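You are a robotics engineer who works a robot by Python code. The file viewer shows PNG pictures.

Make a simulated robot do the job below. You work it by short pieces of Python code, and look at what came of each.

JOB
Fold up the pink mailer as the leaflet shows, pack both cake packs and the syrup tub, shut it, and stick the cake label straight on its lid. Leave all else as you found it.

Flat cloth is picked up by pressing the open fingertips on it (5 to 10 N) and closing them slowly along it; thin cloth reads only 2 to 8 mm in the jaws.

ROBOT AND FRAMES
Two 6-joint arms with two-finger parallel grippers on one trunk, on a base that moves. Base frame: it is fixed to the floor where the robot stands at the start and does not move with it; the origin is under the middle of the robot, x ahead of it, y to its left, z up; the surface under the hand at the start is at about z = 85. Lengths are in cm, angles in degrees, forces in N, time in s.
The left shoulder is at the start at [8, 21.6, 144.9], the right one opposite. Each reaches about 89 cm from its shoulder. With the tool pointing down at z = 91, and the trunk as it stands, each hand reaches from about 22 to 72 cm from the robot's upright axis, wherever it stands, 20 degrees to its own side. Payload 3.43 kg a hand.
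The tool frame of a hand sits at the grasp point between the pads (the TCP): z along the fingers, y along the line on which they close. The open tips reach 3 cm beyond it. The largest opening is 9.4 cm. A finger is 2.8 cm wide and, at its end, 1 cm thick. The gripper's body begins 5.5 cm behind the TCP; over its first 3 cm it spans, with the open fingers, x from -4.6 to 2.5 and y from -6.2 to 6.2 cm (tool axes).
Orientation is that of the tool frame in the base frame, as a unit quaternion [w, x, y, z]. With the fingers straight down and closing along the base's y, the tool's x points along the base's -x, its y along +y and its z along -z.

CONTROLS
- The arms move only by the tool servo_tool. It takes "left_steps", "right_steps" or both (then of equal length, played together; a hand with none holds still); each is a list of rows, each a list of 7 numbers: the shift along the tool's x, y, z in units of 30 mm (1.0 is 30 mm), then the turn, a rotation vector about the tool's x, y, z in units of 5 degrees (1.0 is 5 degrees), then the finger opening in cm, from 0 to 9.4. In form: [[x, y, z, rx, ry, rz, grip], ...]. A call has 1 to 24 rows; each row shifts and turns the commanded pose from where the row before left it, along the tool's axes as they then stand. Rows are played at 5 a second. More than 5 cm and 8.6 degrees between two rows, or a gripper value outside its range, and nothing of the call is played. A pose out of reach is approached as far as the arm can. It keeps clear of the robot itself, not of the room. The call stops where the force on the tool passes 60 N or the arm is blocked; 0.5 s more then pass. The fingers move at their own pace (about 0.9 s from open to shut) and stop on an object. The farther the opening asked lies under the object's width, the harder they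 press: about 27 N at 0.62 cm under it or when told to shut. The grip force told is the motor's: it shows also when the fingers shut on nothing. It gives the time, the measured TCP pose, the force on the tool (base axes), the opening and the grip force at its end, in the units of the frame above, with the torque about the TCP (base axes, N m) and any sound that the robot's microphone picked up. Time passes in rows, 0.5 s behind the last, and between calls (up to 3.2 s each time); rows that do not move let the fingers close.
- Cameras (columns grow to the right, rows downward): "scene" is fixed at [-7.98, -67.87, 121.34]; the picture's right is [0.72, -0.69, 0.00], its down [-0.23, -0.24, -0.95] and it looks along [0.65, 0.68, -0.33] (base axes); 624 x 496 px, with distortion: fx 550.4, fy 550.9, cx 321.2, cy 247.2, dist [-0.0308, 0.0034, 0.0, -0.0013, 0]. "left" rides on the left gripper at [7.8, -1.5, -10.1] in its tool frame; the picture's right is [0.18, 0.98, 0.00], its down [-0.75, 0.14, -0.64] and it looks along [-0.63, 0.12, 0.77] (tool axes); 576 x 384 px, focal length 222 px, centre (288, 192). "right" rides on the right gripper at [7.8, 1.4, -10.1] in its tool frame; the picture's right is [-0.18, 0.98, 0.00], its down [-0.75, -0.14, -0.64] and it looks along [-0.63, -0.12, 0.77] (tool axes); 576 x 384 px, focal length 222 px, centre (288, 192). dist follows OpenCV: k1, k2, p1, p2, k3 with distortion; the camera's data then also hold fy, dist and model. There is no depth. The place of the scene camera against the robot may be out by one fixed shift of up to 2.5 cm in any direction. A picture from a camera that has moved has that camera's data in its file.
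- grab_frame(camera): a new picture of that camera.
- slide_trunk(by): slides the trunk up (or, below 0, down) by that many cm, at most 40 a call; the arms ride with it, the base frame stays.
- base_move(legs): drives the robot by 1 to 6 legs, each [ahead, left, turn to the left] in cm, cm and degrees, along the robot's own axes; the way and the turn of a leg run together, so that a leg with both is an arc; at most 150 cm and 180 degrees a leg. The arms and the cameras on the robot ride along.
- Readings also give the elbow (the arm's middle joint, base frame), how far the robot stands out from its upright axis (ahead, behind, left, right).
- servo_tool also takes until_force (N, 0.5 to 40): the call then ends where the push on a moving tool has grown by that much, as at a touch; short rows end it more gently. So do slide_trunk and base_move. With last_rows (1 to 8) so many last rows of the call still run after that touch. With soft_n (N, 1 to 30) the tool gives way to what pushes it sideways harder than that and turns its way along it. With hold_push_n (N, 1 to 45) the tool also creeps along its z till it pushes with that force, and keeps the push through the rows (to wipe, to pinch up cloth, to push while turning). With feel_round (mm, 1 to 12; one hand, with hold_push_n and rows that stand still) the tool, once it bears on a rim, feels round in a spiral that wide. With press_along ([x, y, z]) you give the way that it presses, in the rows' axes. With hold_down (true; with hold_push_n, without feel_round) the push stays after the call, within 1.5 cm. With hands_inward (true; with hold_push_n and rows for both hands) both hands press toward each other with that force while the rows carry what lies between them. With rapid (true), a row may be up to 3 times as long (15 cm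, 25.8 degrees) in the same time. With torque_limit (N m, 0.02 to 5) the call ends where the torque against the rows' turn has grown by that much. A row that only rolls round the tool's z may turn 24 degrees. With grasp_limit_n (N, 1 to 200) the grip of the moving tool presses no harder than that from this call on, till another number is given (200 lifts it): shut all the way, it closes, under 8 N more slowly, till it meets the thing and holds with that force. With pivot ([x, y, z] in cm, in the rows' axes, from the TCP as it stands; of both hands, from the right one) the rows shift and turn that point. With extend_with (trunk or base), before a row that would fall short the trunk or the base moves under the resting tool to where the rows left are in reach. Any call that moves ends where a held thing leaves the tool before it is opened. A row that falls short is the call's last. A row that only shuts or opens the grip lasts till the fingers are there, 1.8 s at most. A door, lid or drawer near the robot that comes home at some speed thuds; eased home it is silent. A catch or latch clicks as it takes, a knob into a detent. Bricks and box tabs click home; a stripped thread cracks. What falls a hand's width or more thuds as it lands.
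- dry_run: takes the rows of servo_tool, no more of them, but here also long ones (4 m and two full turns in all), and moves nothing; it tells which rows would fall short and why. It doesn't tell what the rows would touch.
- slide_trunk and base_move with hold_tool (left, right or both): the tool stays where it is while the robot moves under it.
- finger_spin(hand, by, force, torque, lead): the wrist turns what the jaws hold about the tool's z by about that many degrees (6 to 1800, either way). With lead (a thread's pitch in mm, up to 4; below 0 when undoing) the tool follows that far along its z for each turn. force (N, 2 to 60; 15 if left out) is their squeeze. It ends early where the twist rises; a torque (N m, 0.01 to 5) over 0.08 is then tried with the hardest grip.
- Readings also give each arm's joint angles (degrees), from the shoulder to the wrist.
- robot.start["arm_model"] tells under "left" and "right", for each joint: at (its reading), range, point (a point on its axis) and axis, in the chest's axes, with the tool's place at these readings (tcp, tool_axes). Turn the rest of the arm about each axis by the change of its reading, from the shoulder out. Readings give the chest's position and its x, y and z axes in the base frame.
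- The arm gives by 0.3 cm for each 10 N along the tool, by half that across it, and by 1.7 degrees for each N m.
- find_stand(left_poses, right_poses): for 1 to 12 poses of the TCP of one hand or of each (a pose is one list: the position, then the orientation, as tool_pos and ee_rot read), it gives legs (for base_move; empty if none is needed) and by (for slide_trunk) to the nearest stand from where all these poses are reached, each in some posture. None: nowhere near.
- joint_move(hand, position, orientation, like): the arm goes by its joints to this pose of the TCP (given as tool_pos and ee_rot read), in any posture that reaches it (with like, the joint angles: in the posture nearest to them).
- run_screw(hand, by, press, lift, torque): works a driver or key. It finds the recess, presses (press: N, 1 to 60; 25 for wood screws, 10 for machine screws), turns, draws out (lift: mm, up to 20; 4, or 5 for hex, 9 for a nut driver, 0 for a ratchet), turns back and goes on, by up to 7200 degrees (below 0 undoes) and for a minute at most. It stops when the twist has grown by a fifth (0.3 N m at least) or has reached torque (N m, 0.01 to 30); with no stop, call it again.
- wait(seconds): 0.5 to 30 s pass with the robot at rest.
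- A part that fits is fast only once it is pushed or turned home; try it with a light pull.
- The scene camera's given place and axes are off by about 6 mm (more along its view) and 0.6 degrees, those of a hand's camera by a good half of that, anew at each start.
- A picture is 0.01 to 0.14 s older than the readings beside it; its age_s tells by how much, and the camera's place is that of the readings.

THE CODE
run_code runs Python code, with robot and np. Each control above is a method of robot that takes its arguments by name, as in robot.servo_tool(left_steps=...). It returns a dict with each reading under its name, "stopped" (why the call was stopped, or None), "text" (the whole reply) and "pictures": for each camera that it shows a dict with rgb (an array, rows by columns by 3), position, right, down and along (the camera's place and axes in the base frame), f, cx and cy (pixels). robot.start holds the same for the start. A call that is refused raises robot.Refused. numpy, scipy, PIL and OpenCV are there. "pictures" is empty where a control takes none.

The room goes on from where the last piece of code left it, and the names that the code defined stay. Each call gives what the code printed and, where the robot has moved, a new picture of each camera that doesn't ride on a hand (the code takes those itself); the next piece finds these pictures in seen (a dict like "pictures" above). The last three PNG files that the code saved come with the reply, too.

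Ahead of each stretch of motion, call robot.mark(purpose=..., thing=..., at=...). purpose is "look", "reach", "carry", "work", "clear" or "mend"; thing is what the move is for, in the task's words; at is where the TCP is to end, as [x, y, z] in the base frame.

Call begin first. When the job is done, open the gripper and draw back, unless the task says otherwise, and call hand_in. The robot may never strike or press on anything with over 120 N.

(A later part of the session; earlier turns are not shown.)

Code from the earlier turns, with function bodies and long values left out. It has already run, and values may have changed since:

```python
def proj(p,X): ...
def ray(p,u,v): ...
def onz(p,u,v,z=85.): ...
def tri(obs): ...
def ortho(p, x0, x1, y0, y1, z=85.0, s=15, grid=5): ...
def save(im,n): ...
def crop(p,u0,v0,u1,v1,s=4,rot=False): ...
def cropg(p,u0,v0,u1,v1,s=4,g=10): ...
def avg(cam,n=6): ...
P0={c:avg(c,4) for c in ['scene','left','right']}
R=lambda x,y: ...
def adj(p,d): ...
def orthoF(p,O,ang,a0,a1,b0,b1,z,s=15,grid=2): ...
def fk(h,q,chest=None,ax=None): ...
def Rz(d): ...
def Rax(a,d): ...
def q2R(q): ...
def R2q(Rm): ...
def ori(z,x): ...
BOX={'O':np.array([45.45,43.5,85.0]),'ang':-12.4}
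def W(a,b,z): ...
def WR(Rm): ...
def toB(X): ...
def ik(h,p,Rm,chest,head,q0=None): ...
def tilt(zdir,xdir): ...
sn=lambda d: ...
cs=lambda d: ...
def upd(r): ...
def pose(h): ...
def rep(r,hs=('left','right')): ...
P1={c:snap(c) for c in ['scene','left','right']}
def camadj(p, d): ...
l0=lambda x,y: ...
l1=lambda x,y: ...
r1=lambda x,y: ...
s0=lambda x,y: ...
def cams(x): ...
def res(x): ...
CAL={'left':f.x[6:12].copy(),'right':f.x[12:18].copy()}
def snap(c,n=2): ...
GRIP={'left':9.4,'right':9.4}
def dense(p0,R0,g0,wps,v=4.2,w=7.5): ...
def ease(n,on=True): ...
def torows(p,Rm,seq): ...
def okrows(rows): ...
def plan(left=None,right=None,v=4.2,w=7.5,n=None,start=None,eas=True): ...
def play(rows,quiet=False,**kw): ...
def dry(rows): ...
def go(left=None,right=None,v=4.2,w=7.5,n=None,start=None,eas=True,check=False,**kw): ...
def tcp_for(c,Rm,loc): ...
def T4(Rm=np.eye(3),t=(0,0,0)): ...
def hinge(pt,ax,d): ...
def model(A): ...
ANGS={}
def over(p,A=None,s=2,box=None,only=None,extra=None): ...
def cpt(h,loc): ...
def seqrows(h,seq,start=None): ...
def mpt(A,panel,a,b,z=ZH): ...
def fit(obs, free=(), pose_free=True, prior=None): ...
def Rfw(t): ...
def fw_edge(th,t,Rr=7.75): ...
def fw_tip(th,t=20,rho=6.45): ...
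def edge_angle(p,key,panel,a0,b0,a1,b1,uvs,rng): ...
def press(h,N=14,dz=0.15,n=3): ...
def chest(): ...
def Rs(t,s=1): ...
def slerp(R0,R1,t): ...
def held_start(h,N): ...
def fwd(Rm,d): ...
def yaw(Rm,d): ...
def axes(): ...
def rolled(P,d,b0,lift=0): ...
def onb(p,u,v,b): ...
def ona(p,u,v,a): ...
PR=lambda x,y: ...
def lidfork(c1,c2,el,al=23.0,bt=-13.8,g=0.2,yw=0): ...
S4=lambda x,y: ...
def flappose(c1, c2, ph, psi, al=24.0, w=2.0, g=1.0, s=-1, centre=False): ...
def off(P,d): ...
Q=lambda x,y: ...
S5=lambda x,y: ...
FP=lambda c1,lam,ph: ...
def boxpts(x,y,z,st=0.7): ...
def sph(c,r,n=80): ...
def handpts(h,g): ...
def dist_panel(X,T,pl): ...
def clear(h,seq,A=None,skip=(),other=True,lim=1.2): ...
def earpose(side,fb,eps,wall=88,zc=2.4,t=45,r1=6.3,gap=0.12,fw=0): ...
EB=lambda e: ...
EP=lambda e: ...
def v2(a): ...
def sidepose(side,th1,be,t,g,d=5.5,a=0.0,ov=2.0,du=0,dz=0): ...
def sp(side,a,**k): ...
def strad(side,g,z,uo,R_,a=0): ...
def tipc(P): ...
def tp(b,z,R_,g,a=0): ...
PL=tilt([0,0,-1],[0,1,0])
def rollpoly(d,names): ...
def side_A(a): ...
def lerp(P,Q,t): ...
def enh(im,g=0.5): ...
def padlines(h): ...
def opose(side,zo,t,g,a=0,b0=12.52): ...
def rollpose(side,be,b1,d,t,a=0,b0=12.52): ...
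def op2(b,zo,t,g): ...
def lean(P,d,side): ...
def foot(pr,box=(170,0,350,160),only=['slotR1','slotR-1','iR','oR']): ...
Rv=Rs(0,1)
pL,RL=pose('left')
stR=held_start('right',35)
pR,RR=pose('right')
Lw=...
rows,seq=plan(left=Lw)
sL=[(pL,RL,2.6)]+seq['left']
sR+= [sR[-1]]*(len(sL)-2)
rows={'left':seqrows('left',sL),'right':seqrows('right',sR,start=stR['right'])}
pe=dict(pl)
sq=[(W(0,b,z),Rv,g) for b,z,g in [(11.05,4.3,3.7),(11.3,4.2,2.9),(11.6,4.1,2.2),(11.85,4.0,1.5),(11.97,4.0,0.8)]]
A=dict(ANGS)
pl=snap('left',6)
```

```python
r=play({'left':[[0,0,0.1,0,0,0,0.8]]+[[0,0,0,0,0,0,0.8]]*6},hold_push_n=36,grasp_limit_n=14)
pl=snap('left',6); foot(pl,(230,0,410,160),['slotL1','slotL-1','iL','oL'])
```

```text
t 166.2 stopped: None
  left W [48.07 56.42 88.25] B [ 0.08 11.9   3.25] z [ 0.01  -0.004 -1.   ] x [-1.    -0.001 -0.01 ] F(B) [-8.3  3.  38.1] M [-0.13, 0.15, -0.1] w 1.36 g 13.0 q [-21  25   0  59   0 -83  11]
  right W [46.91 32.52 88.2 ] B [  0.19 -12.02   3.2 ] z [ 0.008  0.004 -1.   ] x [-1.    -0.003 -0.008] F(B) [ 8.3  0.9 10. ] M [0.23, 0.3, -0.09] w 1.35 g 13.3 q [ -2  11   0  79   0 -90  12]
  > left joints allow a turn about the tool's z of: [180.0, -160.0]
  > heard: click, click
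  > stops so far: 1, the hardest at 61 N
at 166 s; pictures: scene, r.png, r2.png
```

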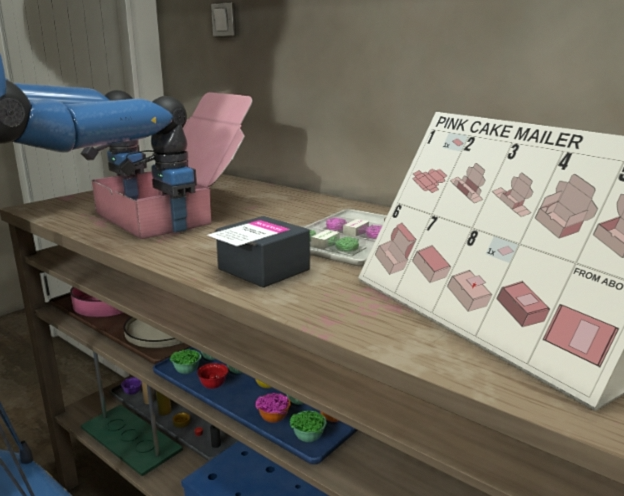

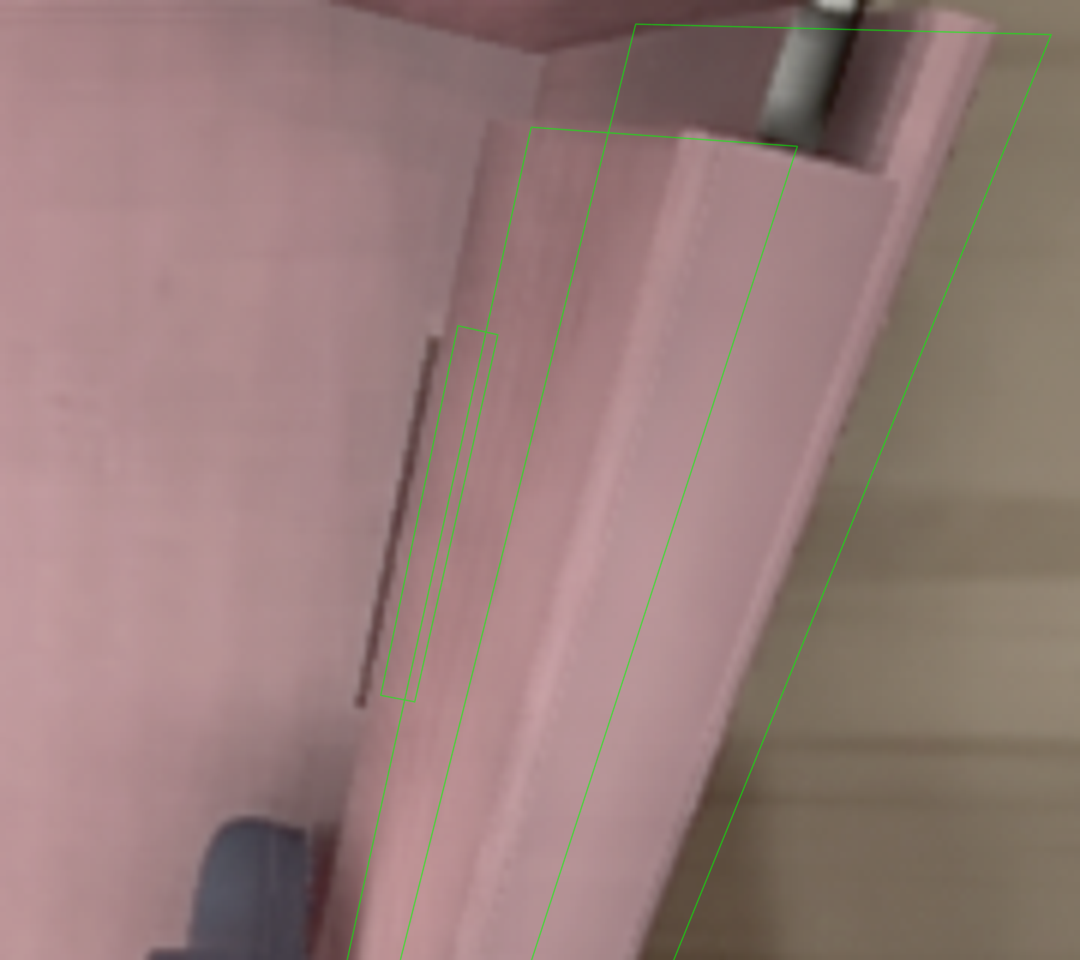

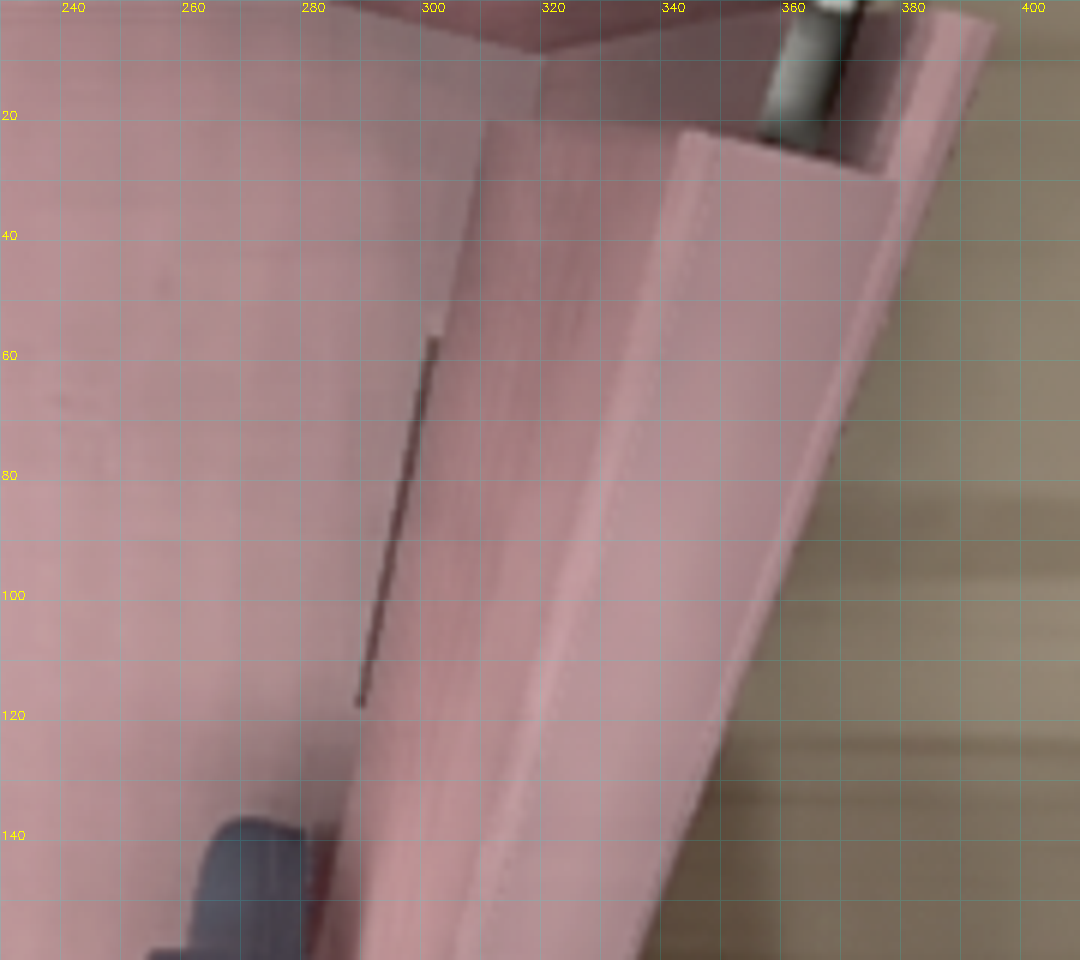

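```python
BOX['O']=W(0,-0.06,0); ANGS['oL']=90; ANGS['iL']=180
print(type(P0),list(P0.keys()) if isinstance(P0,dict) else len(P0)); print(list(P1.keys()) if isinstance(P1,dict) else len(P1))
for nm,P_ in (('P0',P0),('P1',P1)):
    for c in P_: print(nm,c,np.round(P_[c]['position'],1),np.round(P_[c]['along'],2))
ps=snap('scene',6)
save(cropg(ps,290,195,400,275,9),'s.png')
ims=[]
for P_ in (P0,P1):
    for c in ('left','right'):
        if c in P_: ims.append(ortho(camadj(P_[c],CAL[c]),52,92,-12,22,z=86.5,s=14))
save(np.vstack([np.hstack(ims[:2]),np.hstack(ims[2:4])]) if len(ims)==4 else np.hstack(ims),'o.png')
```

```text
<class 'dict'> ['scene', 'left', 'right']
['scene', 'left', 'right']
P0 scene [ -8.  -67.9 121.3] [ 0.65  0.68 -0.33]
P0 left [ 50.1  26.  113.7] [ 0.63  0.12 -0.77]
P0 right [ 49.5 -18.  113.5] [ 0.63 -0.12 -0.77]
P1 scene [ -8.  -67.9 120.3] [ 0.66  0.68 -0.33]
P1 left [ 41.4  77.9 113.5] [ 0.61  0.2  -0.77]
P1 right [ 46.1  34.2 113.4] [ 0.64 -0.04 -0.77]
at 166 s; pictures: s.png, o.png
```

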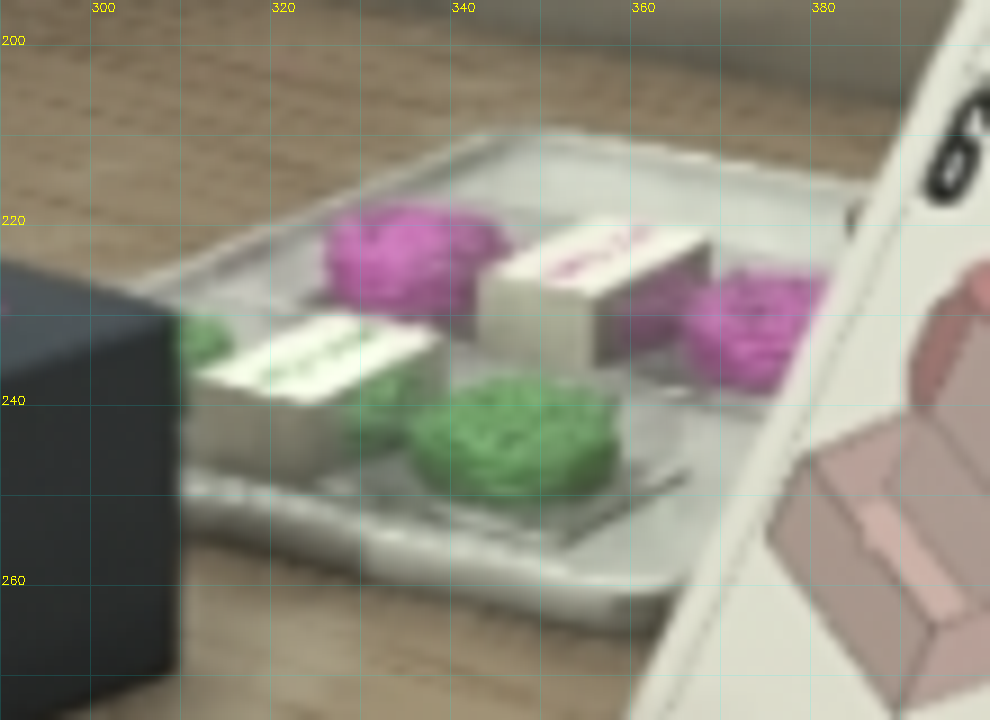

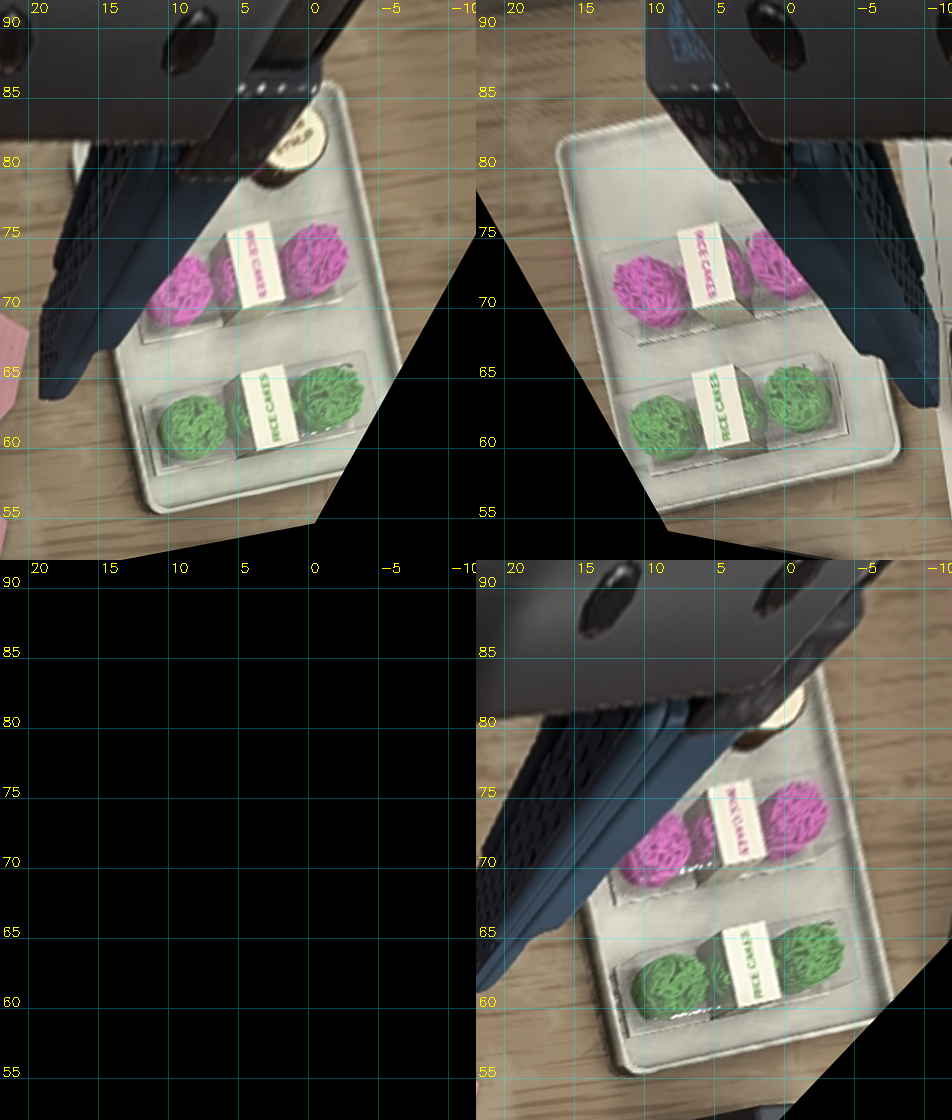

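```python
QA=camadj(P0['left'],CAL['left']); QB=camadj(P0['right'],CAL['right']); QC=camadj(P1['right'],CAL['right'])
def winat(p,X,hw,hh,s):
    u,v=proj(p,X)[0]; u0=int(np.clip(u-hw,0,576-2*hw)); v0=int(np.clip(v-hh,0,384-2*hh)); return cropg(p,u0,v0,u0+2*hw,v0+2*hh,s)
save(winat(QA,[71,3,87],75,85,6),'a.png'); save(winat(QB,[68,3,87],75,85,6),'b.png'); save(winat(QC,[71,3,87],65,70,7),'c.png')
```

```text
at 166 s; pictures: a.png, b.png, c.png
```

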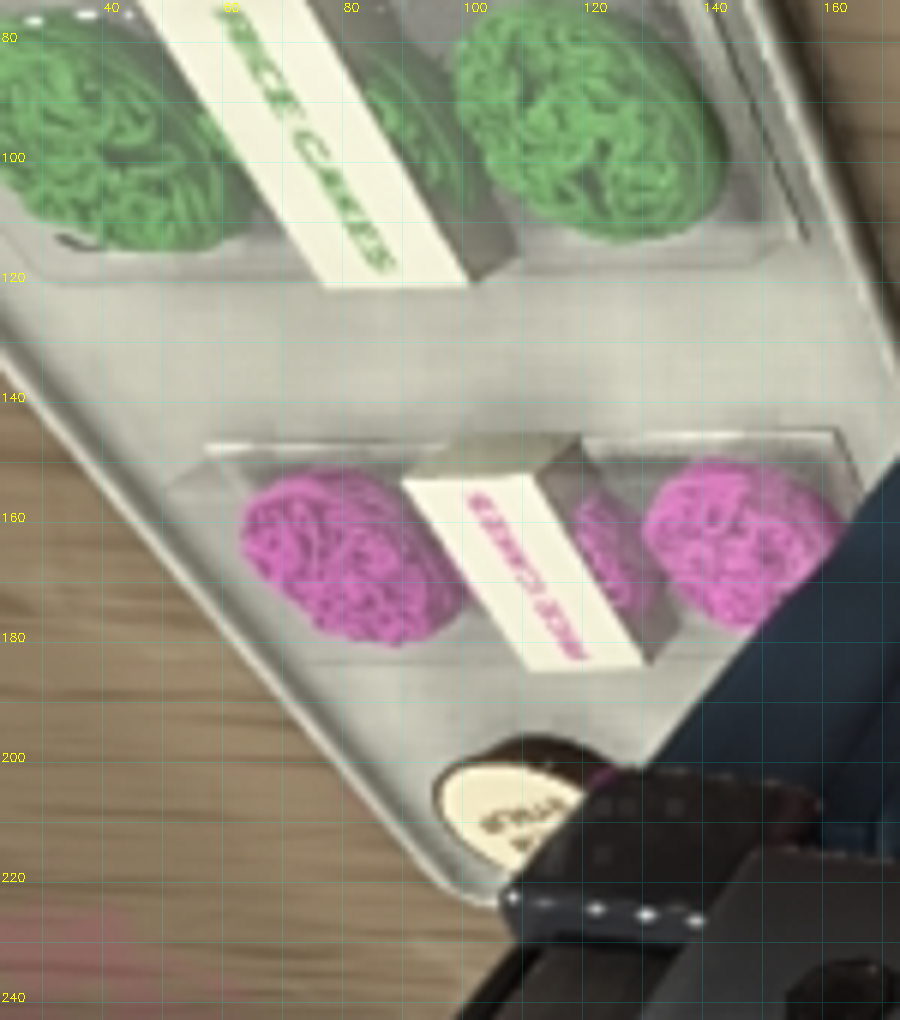

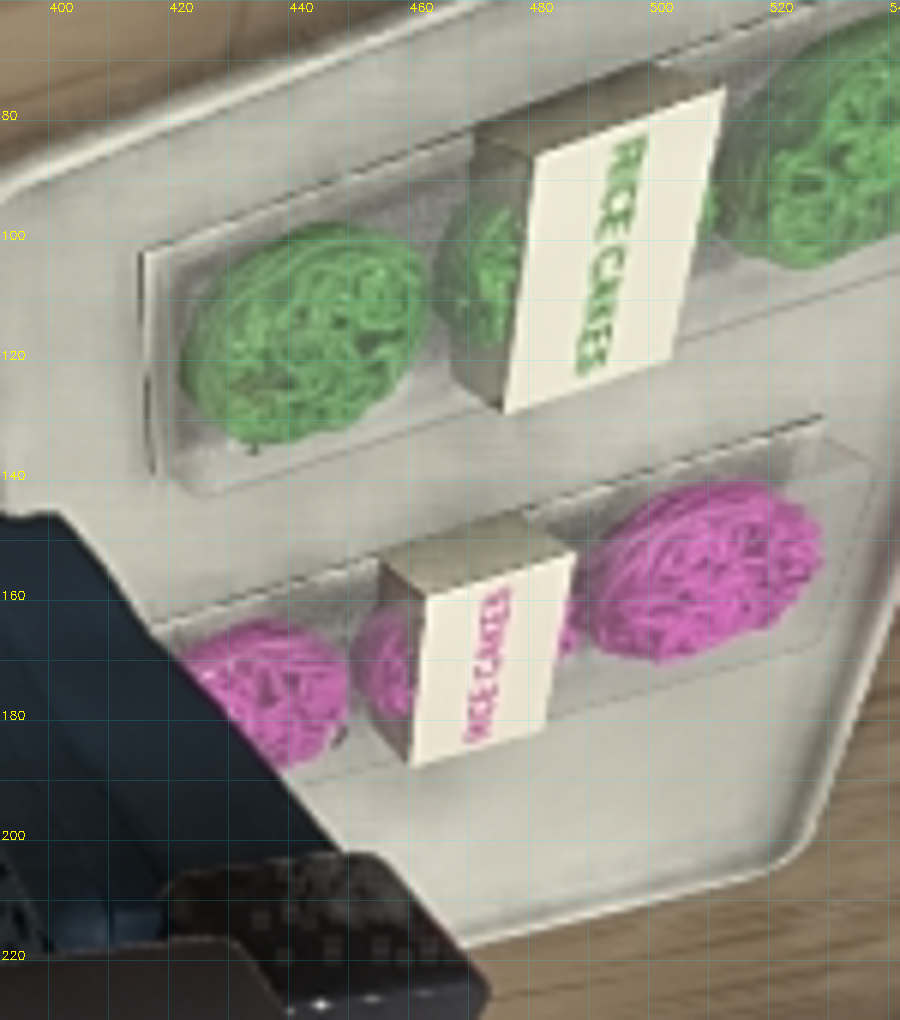

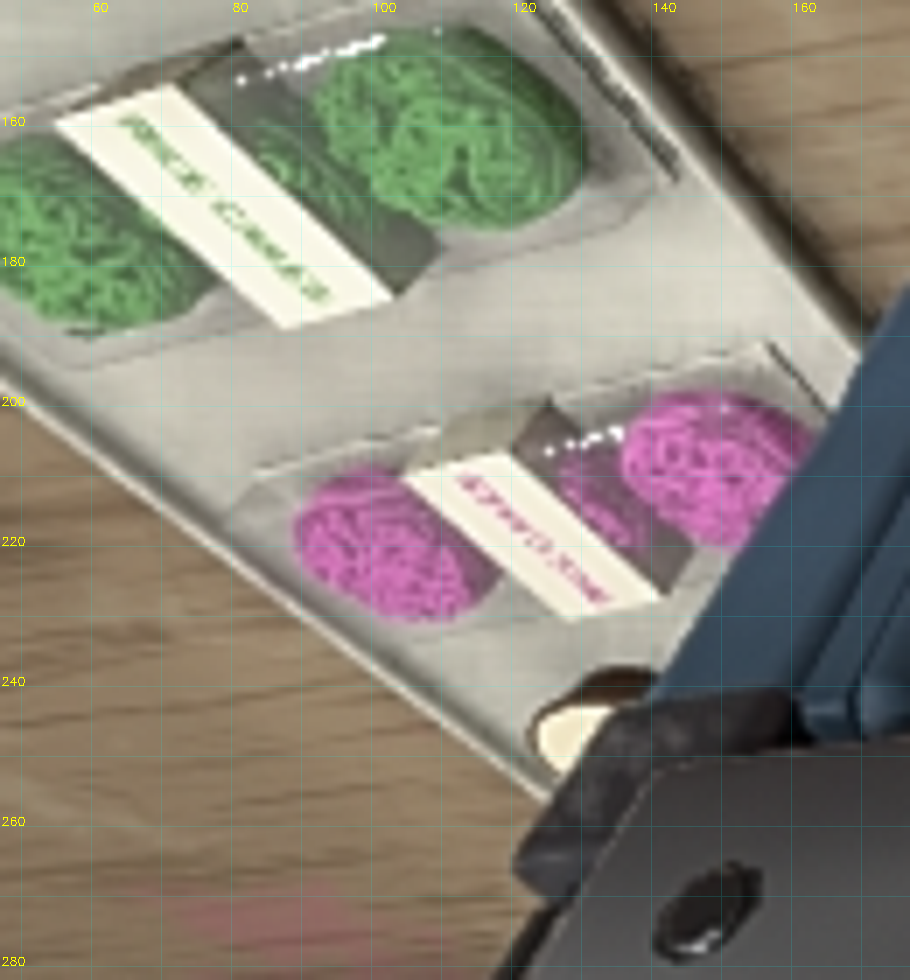

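```python
fa=lambda x,y:(QA,23+x/6,73+y/6); fb=lambda x,y:(QB,392+x/6,60+y/6); fc=lambda x,y:(QC,47+x/7,142+y/7)
G=[tri(o) for o in ([fb(537,157),fc(54,124)],[fb(726,86),fc(172,84)],[fa(469,287),fb(671,358),fc(395,297)],[fa(326,288),fb(504,414),fc(285,329)])]
K=[tri(o) for o in ([fa(402,481),fb(427,598),fc(400,475)],[fa(531,474),fb(576,550),fc(503,451)],[fa(645,665),fb(544,724),fc(665,600)],[fa(527,670),fb(412,765),fc(570,620)])]
for nm,S_ in (('green',G),('pink',K)):
    X=np.array([s_[0] for s_ in S_]); print(nm,X.round(2),[np.round(s_[1],2) for s_ in S_]); d=(X[2]+X[3]-X[0]-X[1])/2; print(' centre',X.mean(0).round(2),'width',np.linalg.norm(d).round(2),'head',np.degrees(np.arctan2(d[1],d[0])).round(1))
print('pink base',tri([fa(580,437),fb(520,512),fc(550,398)]),onz(*fa(205,446),85.4).round(2),onz(*fa(836,428),85.4).round(2),onz(*fb(824,416),85.4).round(2))
print('green base',onz(*fb(140,253),85.4).round(2),onz(*fb(153,475),85.4).round(2),onz(*fa(808,243),85.4).round(2))
for z in (87,87.5,88,88.5): print(z,'lid rim',[onz(*fa(*q),z).round(1) for q in [(433,800),(470,762),(540,762),(500,872)]],[onz(*fc(*q),z).round(1) for q in [(528,738),(570,702),(555,775)]])
print('foot',[onz(*fa(*q),85.2).round(1) for q in [(490,742),(540,735),(600,752)]],[onz(*fc(*q),85.2).round(1) for q in [(590,675),(625,666),(655,672)]])
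print(onz(ps,384.5,219,87.5),onz(ps,384.5,219,88.))
```

```text
green [[60.11  1.62 87.6 ]
 [59.45  4.48 87.58]
 [64.69  5.66 87.6 ]
 [65.34  2.78 87.59]] [array([0.04, 0.04]), array([0.02, 0.02]), array([0.04, 0.04, 0.  ]), array([0.03, 0.02, 0.05])]
 centre [62.4   3.64 87.59] width 5.36 head 12.6
pink [[69.81  2.62 87.59]
 [69.12  5.5  87.6 ]
 [74.35  6.65 87.59]
 [75.03  3.79 87.62]] [array([0.03, 0.02, 0.02]), array([0.02, 0.05, 0.07]), array([0.04, 0.12, 0.11]), array([0.07, 0.06, 0.07])]
 centre [72.08  4.64 87.6 ] width 5.36 head 12.6
pink base (array([69.18184991,  5.49677317, 85.73678412]), [np.float64(0.012079377049786046), np.float64(0.048415215749439876), np.float64(0.04079139733414629)]) [71.36 -3.59 85.4 ] [68.04 11.25 85.4 ] [68.03 11.58 85.4 ]
green base [61.46 -4.11 85.4 ] [66.76 -2.92 85.4 ] [63.55 11.41 85.4 ]
87 lid rim [array([81.1, -0.8, 87. ]), array([79.4,  0.7, 87. ]), array([79. ,  2.5, 87. ]), array([83.8,  0. , 87. ])] [array([80.6, -0.7, 87. ]), array([79.1,  1.3, 87. ]), array([82.4, -0.9, 87. ])]
87.5 lid rim [array([80.5, -0.3, 87.5]), array([78.8,  1.1, 87.5]), array([78.5,  3. , 87.5]), array([83.2,  0.5, 87.5])] [array([80. , -0.1, 87.5]), array([78.5,  1.9, 87.5]), array([81.7, -0.3, 87.5])]
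88 lid rim [array([79.9,  0.2, 88. ]), array([78.3,  1.6, 88. ]), array([77.9,  3.4, 88. ]), array([82.6,  1. , 88. ])] [array([79.3,  0.6, 88. ]), array([77.9,  2.6, 88. ]), array([81. ,  0.4, 88. ])]
88.5 lid rim [array([79.3,  0.7, 88.5]), array([77.7,  2.1, 88.5]), array([77.4,  3.8, 88.5]), array([82. ,  1.5, 88.5])] [array([78.7,  1.2, 88.5]), array([77.2,  3.2, 88.5]), array([80.3,  1.1, 88.5])]
foot [array([80.4, -0.2, 85.2]), array([79.8,  1.2, 85.2]), array([80.2,  2.7, 85.2])] [array([80.2,  0.3, 85.2]), array([79.8,  1.5, 85.2]), array([80.2,  2.3, 85.2])]
[78.85656542  2.90004404 87.5       ] [77.53977708  1.82619818 88.        ]
at 166 s; pictures: none, as the robot has not moved
```

```python
def Rw_(head,lean=0,xs='r'):
    # tool down in world axes; xs: 'r' tool x to the right, 'b' tool x toward the robot
    R0=np.array([[-1,0,0],[0,1,0],[0,0,-1.]]) if xs=='b' else (np.array([[0,-1,0],[-1,0,0],[0,0,-1.]]) if xs=='r' else np.array([[0,1,0],[1,0,0],[0,0,-1.]]))
    return Rz(head)@Rax([0,-1,0],lean)@R0
print(np.linalg.det(Rw_(0,0,'r')),np.abs(Rw_(BOX['ang'],0,'r')-tilt([0,0,-1],[0,-1,0])).max())
ang=BOX['ang']
PP={'green':(np.array([62.4,3.64,88.9]),Rw_(12.6)),'green+':(np.array([60,6,99]),Rw_(12.6)),'pink':(np.array([72.08,4.64,88.9]),Rw_(12.6)),'pink+':(np.array([70,6,96]),Rw_(12.6)),
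'tub':(np.array([80.5,2.0,88.7]),Rw_(5,22,'b')),'tub+':(np.array([78,3.0,95]),Rw_(5,22,'b')),
'box':(W(-1.6,0,3.6),Rw_(ang)),'box+':(W(-1.6,0,14),Rw_(ang)),'mid':(W(-1,-18,14.5),Rw_(ang+5)),'tbox':(W(3.5,-5,3.6),Rw_(ang,22,'b')),'tbox+':(W(0,-5,14),Rw_(ang,22,'b'))}
c,hd=chest(); c=np.array([-5.06,45.95,147.0])
for s_ in (12,20,28):
  for f_ in (0,3.5):
    for dz in (-12,-18,-24):
        cc=c+Rz(7)@[f_,-s_,dz]; o=[]
        for n,(p,Rm) in PP.items():
            q,e,J=ik('right',p,Rm,cc,7,[0,30,0,50,0,-80,0 if n[0]=='t' else -70]); o.append(f"{n}:{'X%.1f'%e if e>0.05 else ''}{q[3]:.0f}/{q[5]:.0f}")
        print(s_,f_,dz,' '.join(o))
```

```text
1.0 0.0
12 0 -12 green:63/-99 green+:X1.583/-115 pink:X1.712/-72 pink+:42/-96 tub:X3.412/-48 tub+:28/-66 box:83/-107 box+:X3.394/-115 mid:X6.0117/-115 tbox:93/-91 tbox+:110/-110
12 0 -18 green:71/-109 green+:X5.086/-115 pink:X0.212/-80 pink+:50/-106 tub:X1.612/-55 tub+:42/-78 box:X0.690/-115 box+:X6.899/-115 mid:X9.5124/-115 tbox:100/-101 tbox+:X1.6115/-115
12 0 -24 green:X1.176/-115 green+:X8.389/-115 pink:34/-97 pink+:55/-113 tub:X0.312/-62 tub+:49/-87 box:X4.295/-115 box+:X10.1104/-115 mid:X12.9129/-115 tbox:106/-110 tbox+:X4.7119/-115
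12 3.5 -12 green:74/-104 green+:X3.192/-115 pink:32/-85 pink+:59/-104 tub:X0.812/-51 tub+:51/-77 box:90/-109 box+:X4.3102/-115 mid:X6.5125/-115 tbox:100/-93 tbox+:116/-113
12 3.5 -18 green:81/-113 green+:X6.697/-115 pink:47/-97 pink+:65/-113 tub:34/-69 tub+:59/-86 box:X1.697/-115 box+:X7.8108/-115 mid:X9.9131/-115 tbox:107/-103 tbox+:X2.5121/-115
12 3.5 -24 green:X2.986/-115 green+:X9.9102/-115 pink:55/-107 pink+:X2.363/-115 tub:46/-80 tub+:64/-94 box:X5.3104/-115 box+:X11.1113/-115 mid:X13.4137/-115 tbox:112/-113 tbox+:X5.7126/-115
20 0 -12 green:69/-102 green+:X2.387/-115 pink:X0.512/-74 pink+:50/-100 tub:X1.812/-49 tub+:43/-73 box:69/-102 box+:X1.281/-115 mid:X5.6112/-115 tbox:83/-90 tbox+:100/-109
20 0 -18 green:77/-111 green+:X5.891/-115 pink:35/-92 pink+:57/-109 tub:X0.112/-57 tub+:52/-83 box:77/-111 box+:X4.784/-115 mid:X9.1118/-115 tbox:90/-99 tbox+:X0.8104/-115
20 0 -24 green:X2.281/-115 green+:X9.195/-115 pink:45/-102 pink+:X0.659/-115 tub:37/-75 tub+:58/-91 box:X2.182/-115 box+:X7.986/-115 mid:X12.4123/-115 tbox:96/-108 tbox+:X3.8108/-115
20 3.5 -12 green:79/-106 green+:X3.797/-115 pink:44/-90 pink+:65/-107 tub:32/-61 tub+:60/-81 box:77/-105 box+:X2.588/-115 mid:X6.2119/-115 tbox:89/-93 tbox+:106/-111
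20 3.5 -18 green:X0.286/-115 green+:X7.2102/-115 pink:55/-101 pink+:X0.270/-115 tub:48/-75 tub+:67/-90 box:85/-114 box+:X6.093/-115 mid:X9.6126/-115 tbox:97/-102 tbox+:X1.9110/-115
20 3.5 -24 green:X3.891/-115 green+:X10.5107/-115 pink:62/-110 pink+:X3.568/-115 tub:56/-84 tub+:71/-97 box:X3.490/-115 box+:X9.397/-115 mid:X13.0131/-115 tbox:102/-111 tbox+:X5.0114/-115
28 0 -12 green:71/-103 green+:X2.488/-115 pink:X0.112/-75 pink+:52/-101 tub:X1.112/-50 tub+:48/-75 box:49/-93 box+:64/-110 mid:X4.7103/-115 tbox:68/-86 tbox+:86/-105
28 0 -18 green:79/-112 green+:X5.992/-115 pink:39/-94 pink+:59/-110 tub:31/-66 tub+:56/-84 box:59/-103 box+:X1.167/-115 mid:X8.1109/-115 tbox:76/-96 tbox+:91/-113
28 0 -24 green:X2.583/-115 green+:X9.296/-115 pink:49/-104 pink+:X1.060/-115 tub:44/-78 tub+:61/-92 box:66/-112 box+:X4.161/-115 mid:X11.5114/-115 tbox:82/-104 tbox+:X2.293/-115
28 3.5 -12 green:81/-107 green+:X3.898/-115 pink:47/-92 pink+:66/-108 tub:40/-65 tub+:63/-82 box:59/-97 box+:73/-114 mid:X5.4110/-115 tbox:75/-90 tbox+:92/-108
28 3.5 -18 green:X0.588/-115 green+:X7.3103/-115 pink:58/-103 pink+:X0.571/-115 tub:53/-77 tub+:70/-91 box:68/-107 box+:X2.974/-115 mid:X8.9117/-115 tbox:83/-99 tbox+:X0.696/-115
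28 3.5 -24 green:X4.294/-115 green+:X10.6108/-115 pink:64/-112 pink+:X3.869/-115 tub:61/-86 tub+:74/-99 box:X0.473/-115 box+:X6.072/-115 mid:X12.3122/-115 tbox:89/-108 tbox+:X3.5100/-115
at 166 s; pictures: none, as the robot has not moved
```

```python
PP={'green':(np.array([62.4,3.64,88.9]),Rw_(12.6)),'green+':(np.array([60,6,95]),Rw_(12.6)),'pink':(np.array([72.08,4.64,88.9]),Rw_(12.6)),
'tub':(np.array([80.7,2.0,88.7]),Rw_(5,15,'b')),'tub2':(np.array([80.3,2.0,88.6]),Rw_(5,20,'b')),
'box':(W(-1.6,0,3.6),Rw_(ang)),'box+':(W(-1.6,0,12.8),Rw_(ang)),'mid':(W(2,-22,13),Rw_(ang+5,8)),'tmid':(W(1,-22,13),Rw_(ang+5,15,'b')),'tbox':(W(3.6,-5,3.6),Rw_(ang,15,'b'))}
for f_ in (3.5,4.5):
    for dz in (-4,-6,-8,-10,-13,-16,-19):
        cc=c+Rz(7)@[f_,-22,dz]; o=[]
        for n,(p,Rm) in PP.items():
            q,e,J=ik('right',p,Rm,cc,7,[0,30,0,50,0,-80,0 if n[0]=='t' else -70]); o.append(f"{n}:{'X%.1f '%e if e>0.05 else ''}{q[3]:.0f}/{q[5]:.0f}")
        print(f_,dz,' '.join(o))
# leaflet's left edge
save(crop(QB,0,0,576,384,2),'a.png')
```

```text
3.5 -4 green:67/-92 green+:84/-105 pink:X0.6 12/-67 tub:X3.5 12/-48 tub2:X2.3 12/-44 box:59/-89 box+:75/-105 mid:109/-109 tmid:114/-103 tbox:70/-83
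3.5 -6 green:71/-96 green+:86/-109 pink:21/-73 tub:X2.7 12/-50 tub2:X1.5 12/-46 box:63/-93 box+:78/-109 mid:111/-113 tmid:116/-107 tbox:74/-86
3.5 -8 green:74/-99 green+:89/-112 pink:33/-81 tub:X2.0 12/-53 tub2:X0.6 12/-49 box:67/-96 box+:80/-112 mid:X0.4 114/-115 tmid:119/-110 tbox:77/-90
3.5 -10 green:77/-103 green+:91/-115 pink:40/-87 tub:X1.2 12/-56 tub2:19/-55 box:71/-100 box+:82/-115 mid:X1.6 116/-115 tmid:121/-114 tbox:81/-93
3.5 -13 green:81/-108 green+:X1.9 94/-115 pink:47/-93 tub:X0.3 12/-60 tub2:35/-66 box:75/-105 box+:X1.7 84/-115 mid:X3.4 120/-115 tmid:X1.4 124/-115 tbox:85/-98
3.5 -16 green:85/-113 green+:X3.7 97/-115 pink:53/-99 tub:29/-71 tub2:43/-73 box:79/-110 box+:X3.5 86/-115 mid:X5.1 123/-115 tmid:X3.2 127/-115 tbox:89/-103
3.5 -19 green:X0.9 88/-115 green+:X5.5 100/-115 pink:57/-103 tub:38/-78 tub2:49/-78 box:82/-114 box+:X5.3 88/-115 mid:X6.8 126/-115 tmid:X4.9 130/-115 tbox:92/-107
4.5 -4 green:70/-93 green+:86/-106 pink:19/-70 tub:X2.8 12/-49 tub2:X1.6 12/-45 box:62/-90 box+:77/-106 mid:111/-110 tmid:116/-103 tbox:72/-83
4.5 -6 green:73/-97 green+:89/-109 pink:33/-79 tub:X2.0 12/-51 tub2:X0.7 12/-47 box:66/-94 box+:80/-109 mid:113/-113 tmid:118/-107 tbox:76/-87
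4.5 -8 green:77/-100 green+:91/-113 pink:40/-85 tub:X1.2 12/-54 tub2:19/-53 box:69/-97 box+:82/-112 mid:X0.5 116/-115 tmid:120/-111 tbox:79/-90
4.5 -10 green:80/-104 green+:X0.4 94/-115 pink:46/-89 tub:X0.5 12/-57 tub2:32/-62 box:73/-101 box+:X0.2 84/-115 mid:X1.7 118/-115 tmid:122/-114 tbox:83/-94
4.5 -13 green:84/-109 green+:X2.3 97/-115 pink:52/-95 tub:27/-68 tub2:42/-69 box:77/-106 box+:X2.1 86/-115 mid:X3.5 122/-115 tmid:X1.6 126/-115 tbox:87/-99
4.5 -16 green:88/-114 green+:X4.1 100/-115 pink:57/-101 tub:38/-76 tub2:49/-75 box:81/-111 box+:X3.9 89/-115 mid:X5.2 125/-115 tmid:X3.3 129/-115 tbox:90/-104
4.5 -19 green:X1.3 91/-115 green+:X5.9 103/-115 pink:61/-105 tub:44/-81 tub2:54/-81 box:X0.1 84/-115 box+:X5.6 91/-115 mid:X7.0 128/-115 tmid:X5.0 132/-115 tbox:94/-108
at 166 s; pictures: a.png
```

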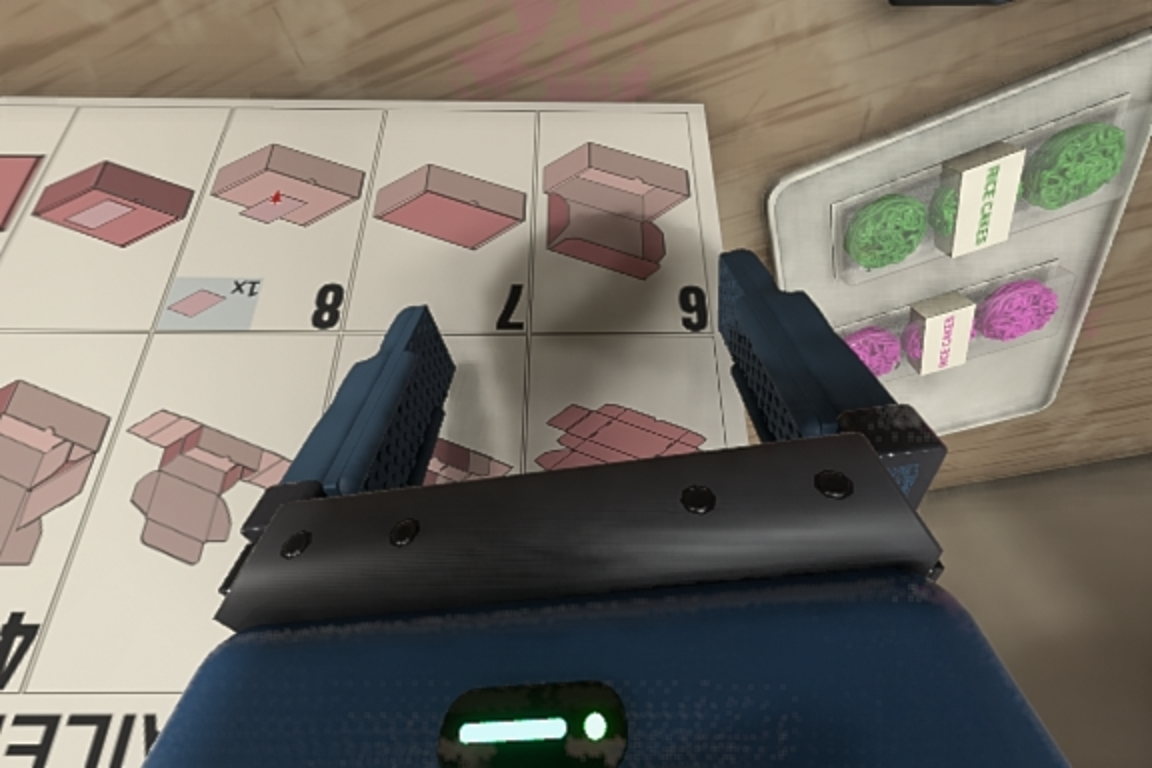

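```python
ang=BOX['ang']; pL,RL=pose('left'); pR,RR=pose('right')
stL=(pL+RL[:,2]*1.45,RL); stR=(pR+RR[:,2]*0.45,RR)
Rpark=Rw_(ang-12,42,'b'); Rr1=Rw_(12.6,8)
Lw=[(W(0,11.9,7),Rv,3.2),(W(0,11.9,12.3),Rv,3.2),(W(-2,18,20),slerp(Rv,Rpark,0.5),2),(W(-4,25,29),Rpark,0)]
Rw=[(W(0.1,-12,7),Rv,3.2),(W(0.1,-12,12.3),Rv,3.2),(W(0,-16,15),slerp(Rv,Rr1,0.5),5),(W(1,-19.5,15),Rr1,7.6)]
s0={'left':(W(0,11.9,3.5),Rv),'right':(W(0.1,-12,3.5),Rv)}
GRIP['left']=GRIP['right']=3.2
rows,seq=plan(Lw,Rw,start=s0)
sL=[(W(0,11.9,3.1),Rv,3.2),(*s0['left'],3.2)]+seq['left']; sR=[(W(0.1,-12,3.2),Rv,3.2),(*s0['right'],3.2)]+seq['right']
clear('left',sL,other=sR,lim=0.9); clear('right',sR,other=sL,lim=0.9)
rows={'left':seqrows('left',sL,start=stL),'right':seqrows('right',sR,start=stR)}
dry(rows)
```

```text
CLEAR left {('fing', 'base'): (0.02, 0), ('fing', 'table'): (0.1, 0), ('body', 'oL'): (0.63, 0), ('body', 'iL'): (0.66, 0)}
CLEAR right {('fing', 'base'): (0.08, 0), ('fing', 'table'): (0.2, 0), ('body', 'oR'): (0.73, 0), ('body', 'iR'): (0.74, 0)}
DRY 20 every row is in reach
at 166 s; pictures: scene
```

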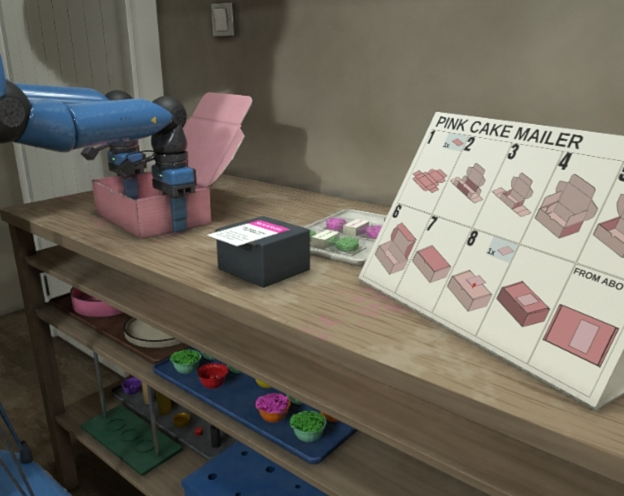

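```python
sL=[(*s0['left'],0.8),(*s0['left'],3.2)]+seq['left']; sR=[(*s0['right'],0.8),(*s0['right'],3.2)]+seq['right']
rows={'left':seqrows('left',sL,start=stL),'right':seqrows('right',sR,start=stR)}
for h in rows: rows[h][1]=[0,0,0,0,0,0,3.2]
robot.mark(purpose='clear',thing='pink mailer side walls',at=list(Rw[-1][0].round(1)))
r=play(rows,grasp_limit_n=200)
ps=snap('scene'); pl=snap('left'); pr=snap('right')
save(over(ps,s=4,box=(70,70,330,290)),'s.png'); save(over(pl),'l.png'); save(over(pr),'r.png')
```

```text
t 172.3 stopped: None
  left W [ 44.75  69.61 113.95] B [-3.93 24.96 28.95] z [ 0.647 -0.131 -0.751] x [-0.735  0.158 -0.66 ] F(B) [-0.1 -0.2 -0.1] M [0.01, -0.02, -0.01] w 0.01 g 21.6 q [  1   3   0 128  15 -92 -17]
  right W [47.25 24.76 99.89] B [  0.94 -19.7   14.89] z [ 0.127  0.037 -0.991] x [ 0.271 -0.963 -0.001] F(B) [-0.1  0.1 -0.4] M [0.02, 0.01, 0.04] w 8.13 g 0.0 q [   9    8    0  104    2 -105 -104]
  > left joints allow a turn about the tool's z of: [150.0, -190.0]
  > right joints allow a turn about the tool's z of: [270.0, -60.0]
  > stops so far: 1, the hardest at 61 N
at 172 s; pictures: scene, s.png, l.png, r.png
```

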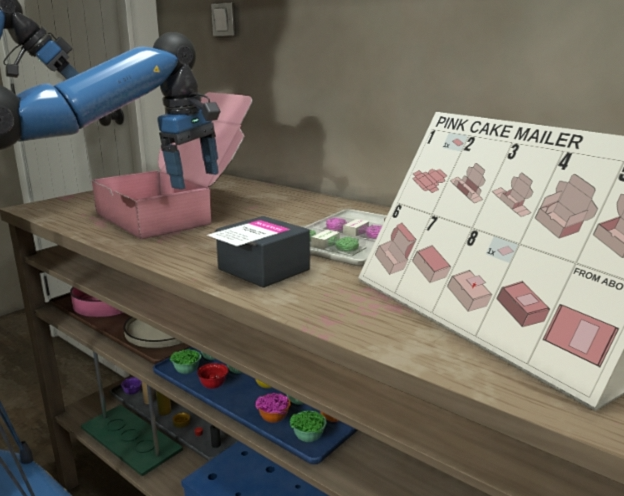

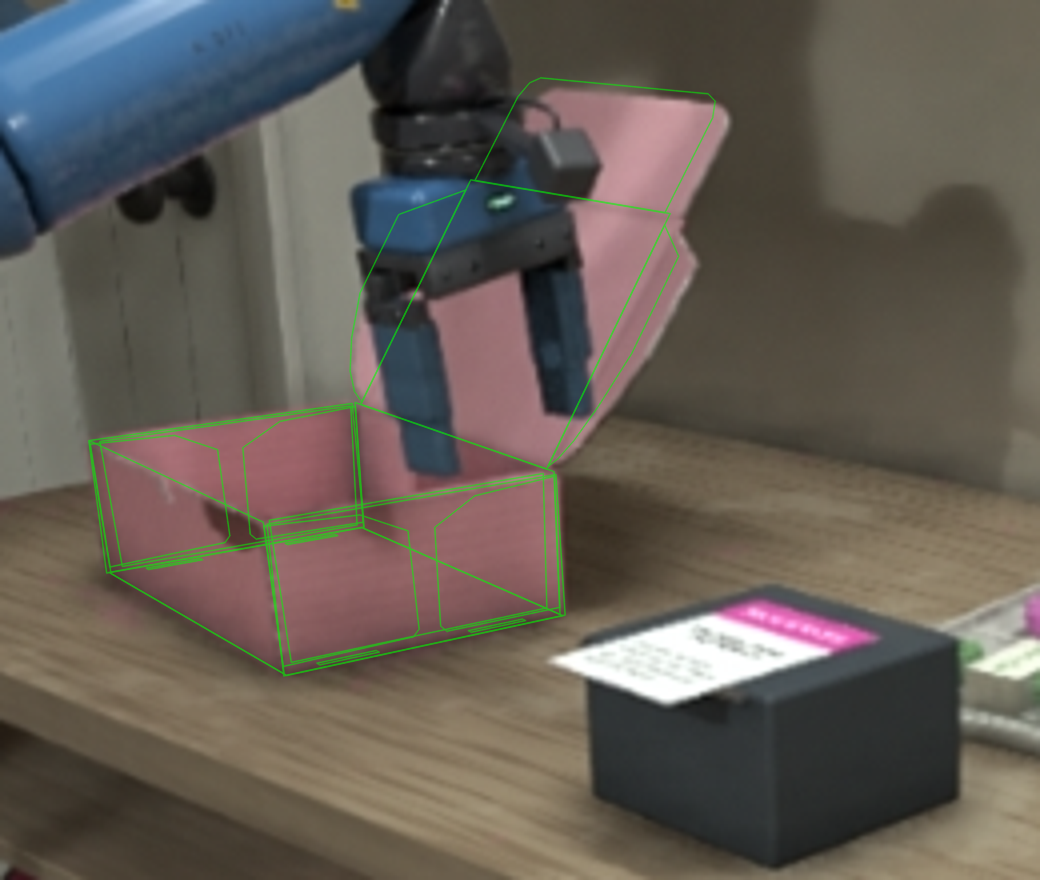

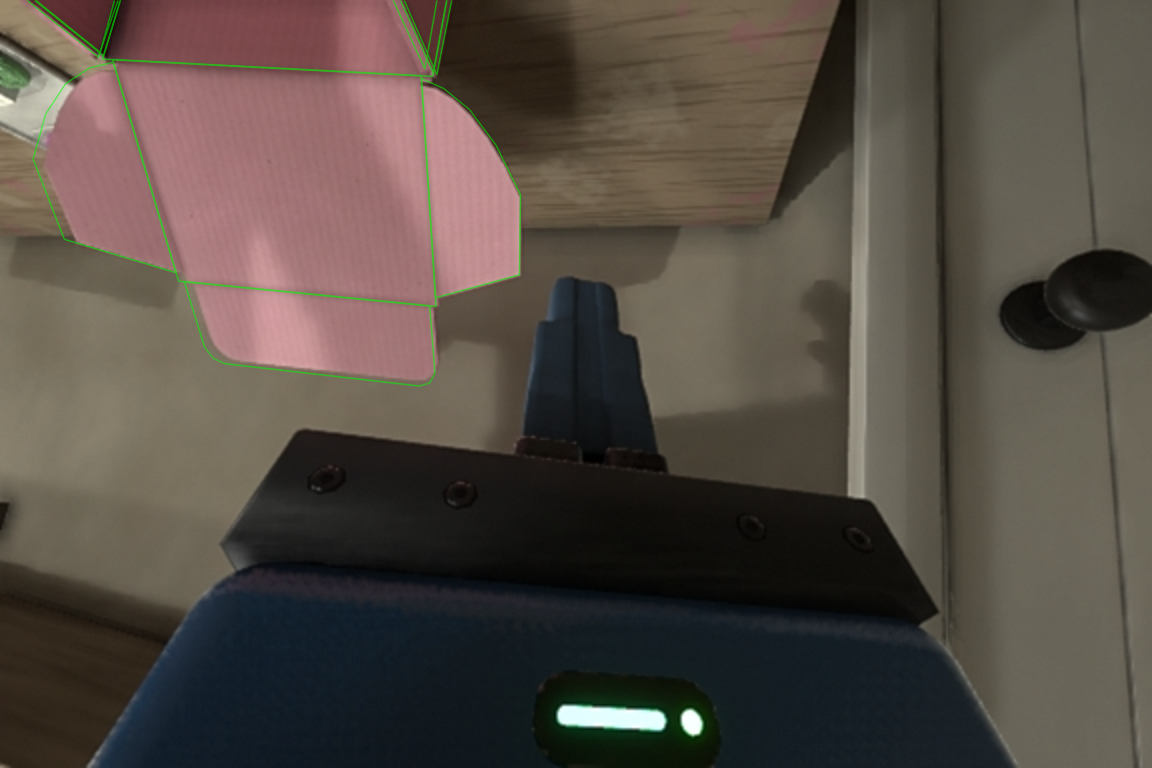

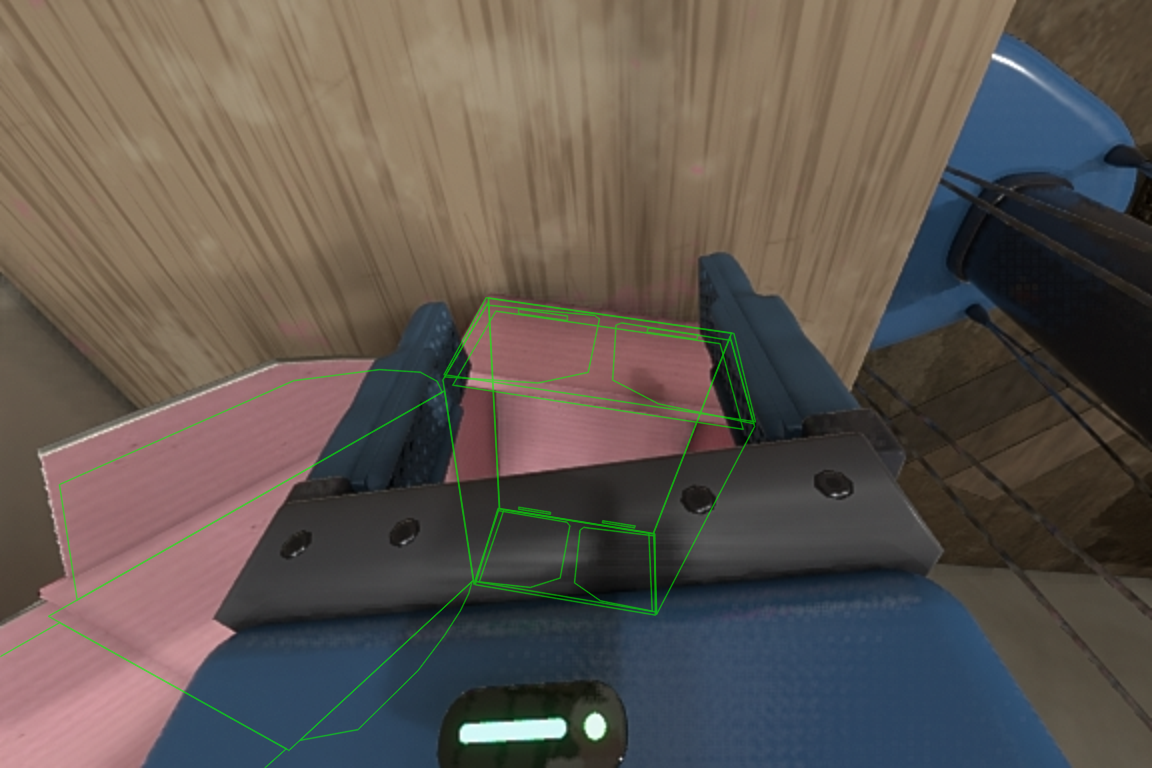

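```python
ANGS['l']=-34.5; ANGS['lfR']=16
robot.mark(purpose='reach',thing='green cake pack',at=[62.4,3.6,88.9])
r=upd(robot.base_move(legs=[[3.5,-22,0]],hold_tool='left')); rep(r); print(r['robot x, y, heading'],chest())
pr=snap('right',4); save(crop(pr,0,0,576,384,2),'r.png'); PT1=pr
```

```text
t 177.3 stopped: None
  left W [ 44.8   69.54 113.88] B [-3.87 24.89 28.88] z [ 0.646 -0.132 -0.751] x [-0.734  0.159 -0.66 ] F(B) [-0.4 -0.5  0.3] M [-0.02, 0.02, 0.0] w 0.01 g 20.9 q [  39    9    0  120   36 -103  -44]
  right W [53.36  3.26 99.85] B [  8.18 -40.84  14.85] z [ 0.127  0.034 -0.991] x [ 0.271 -0.963  0.002] F(B) [-0.4  0.2  0. ] M [-0.03, 0.02, 0.01] w 7.61 g 0.0 q [   9    8    0  105    2 -105 -104]
  > stops so far: 1, the hardest at 61 N
[1.17, 24.71, 7.1] (array([  0.97,  24.47, 147.01]), np.float64(7.002065746177211))
at 177 s; pictures: scene, r.png
```

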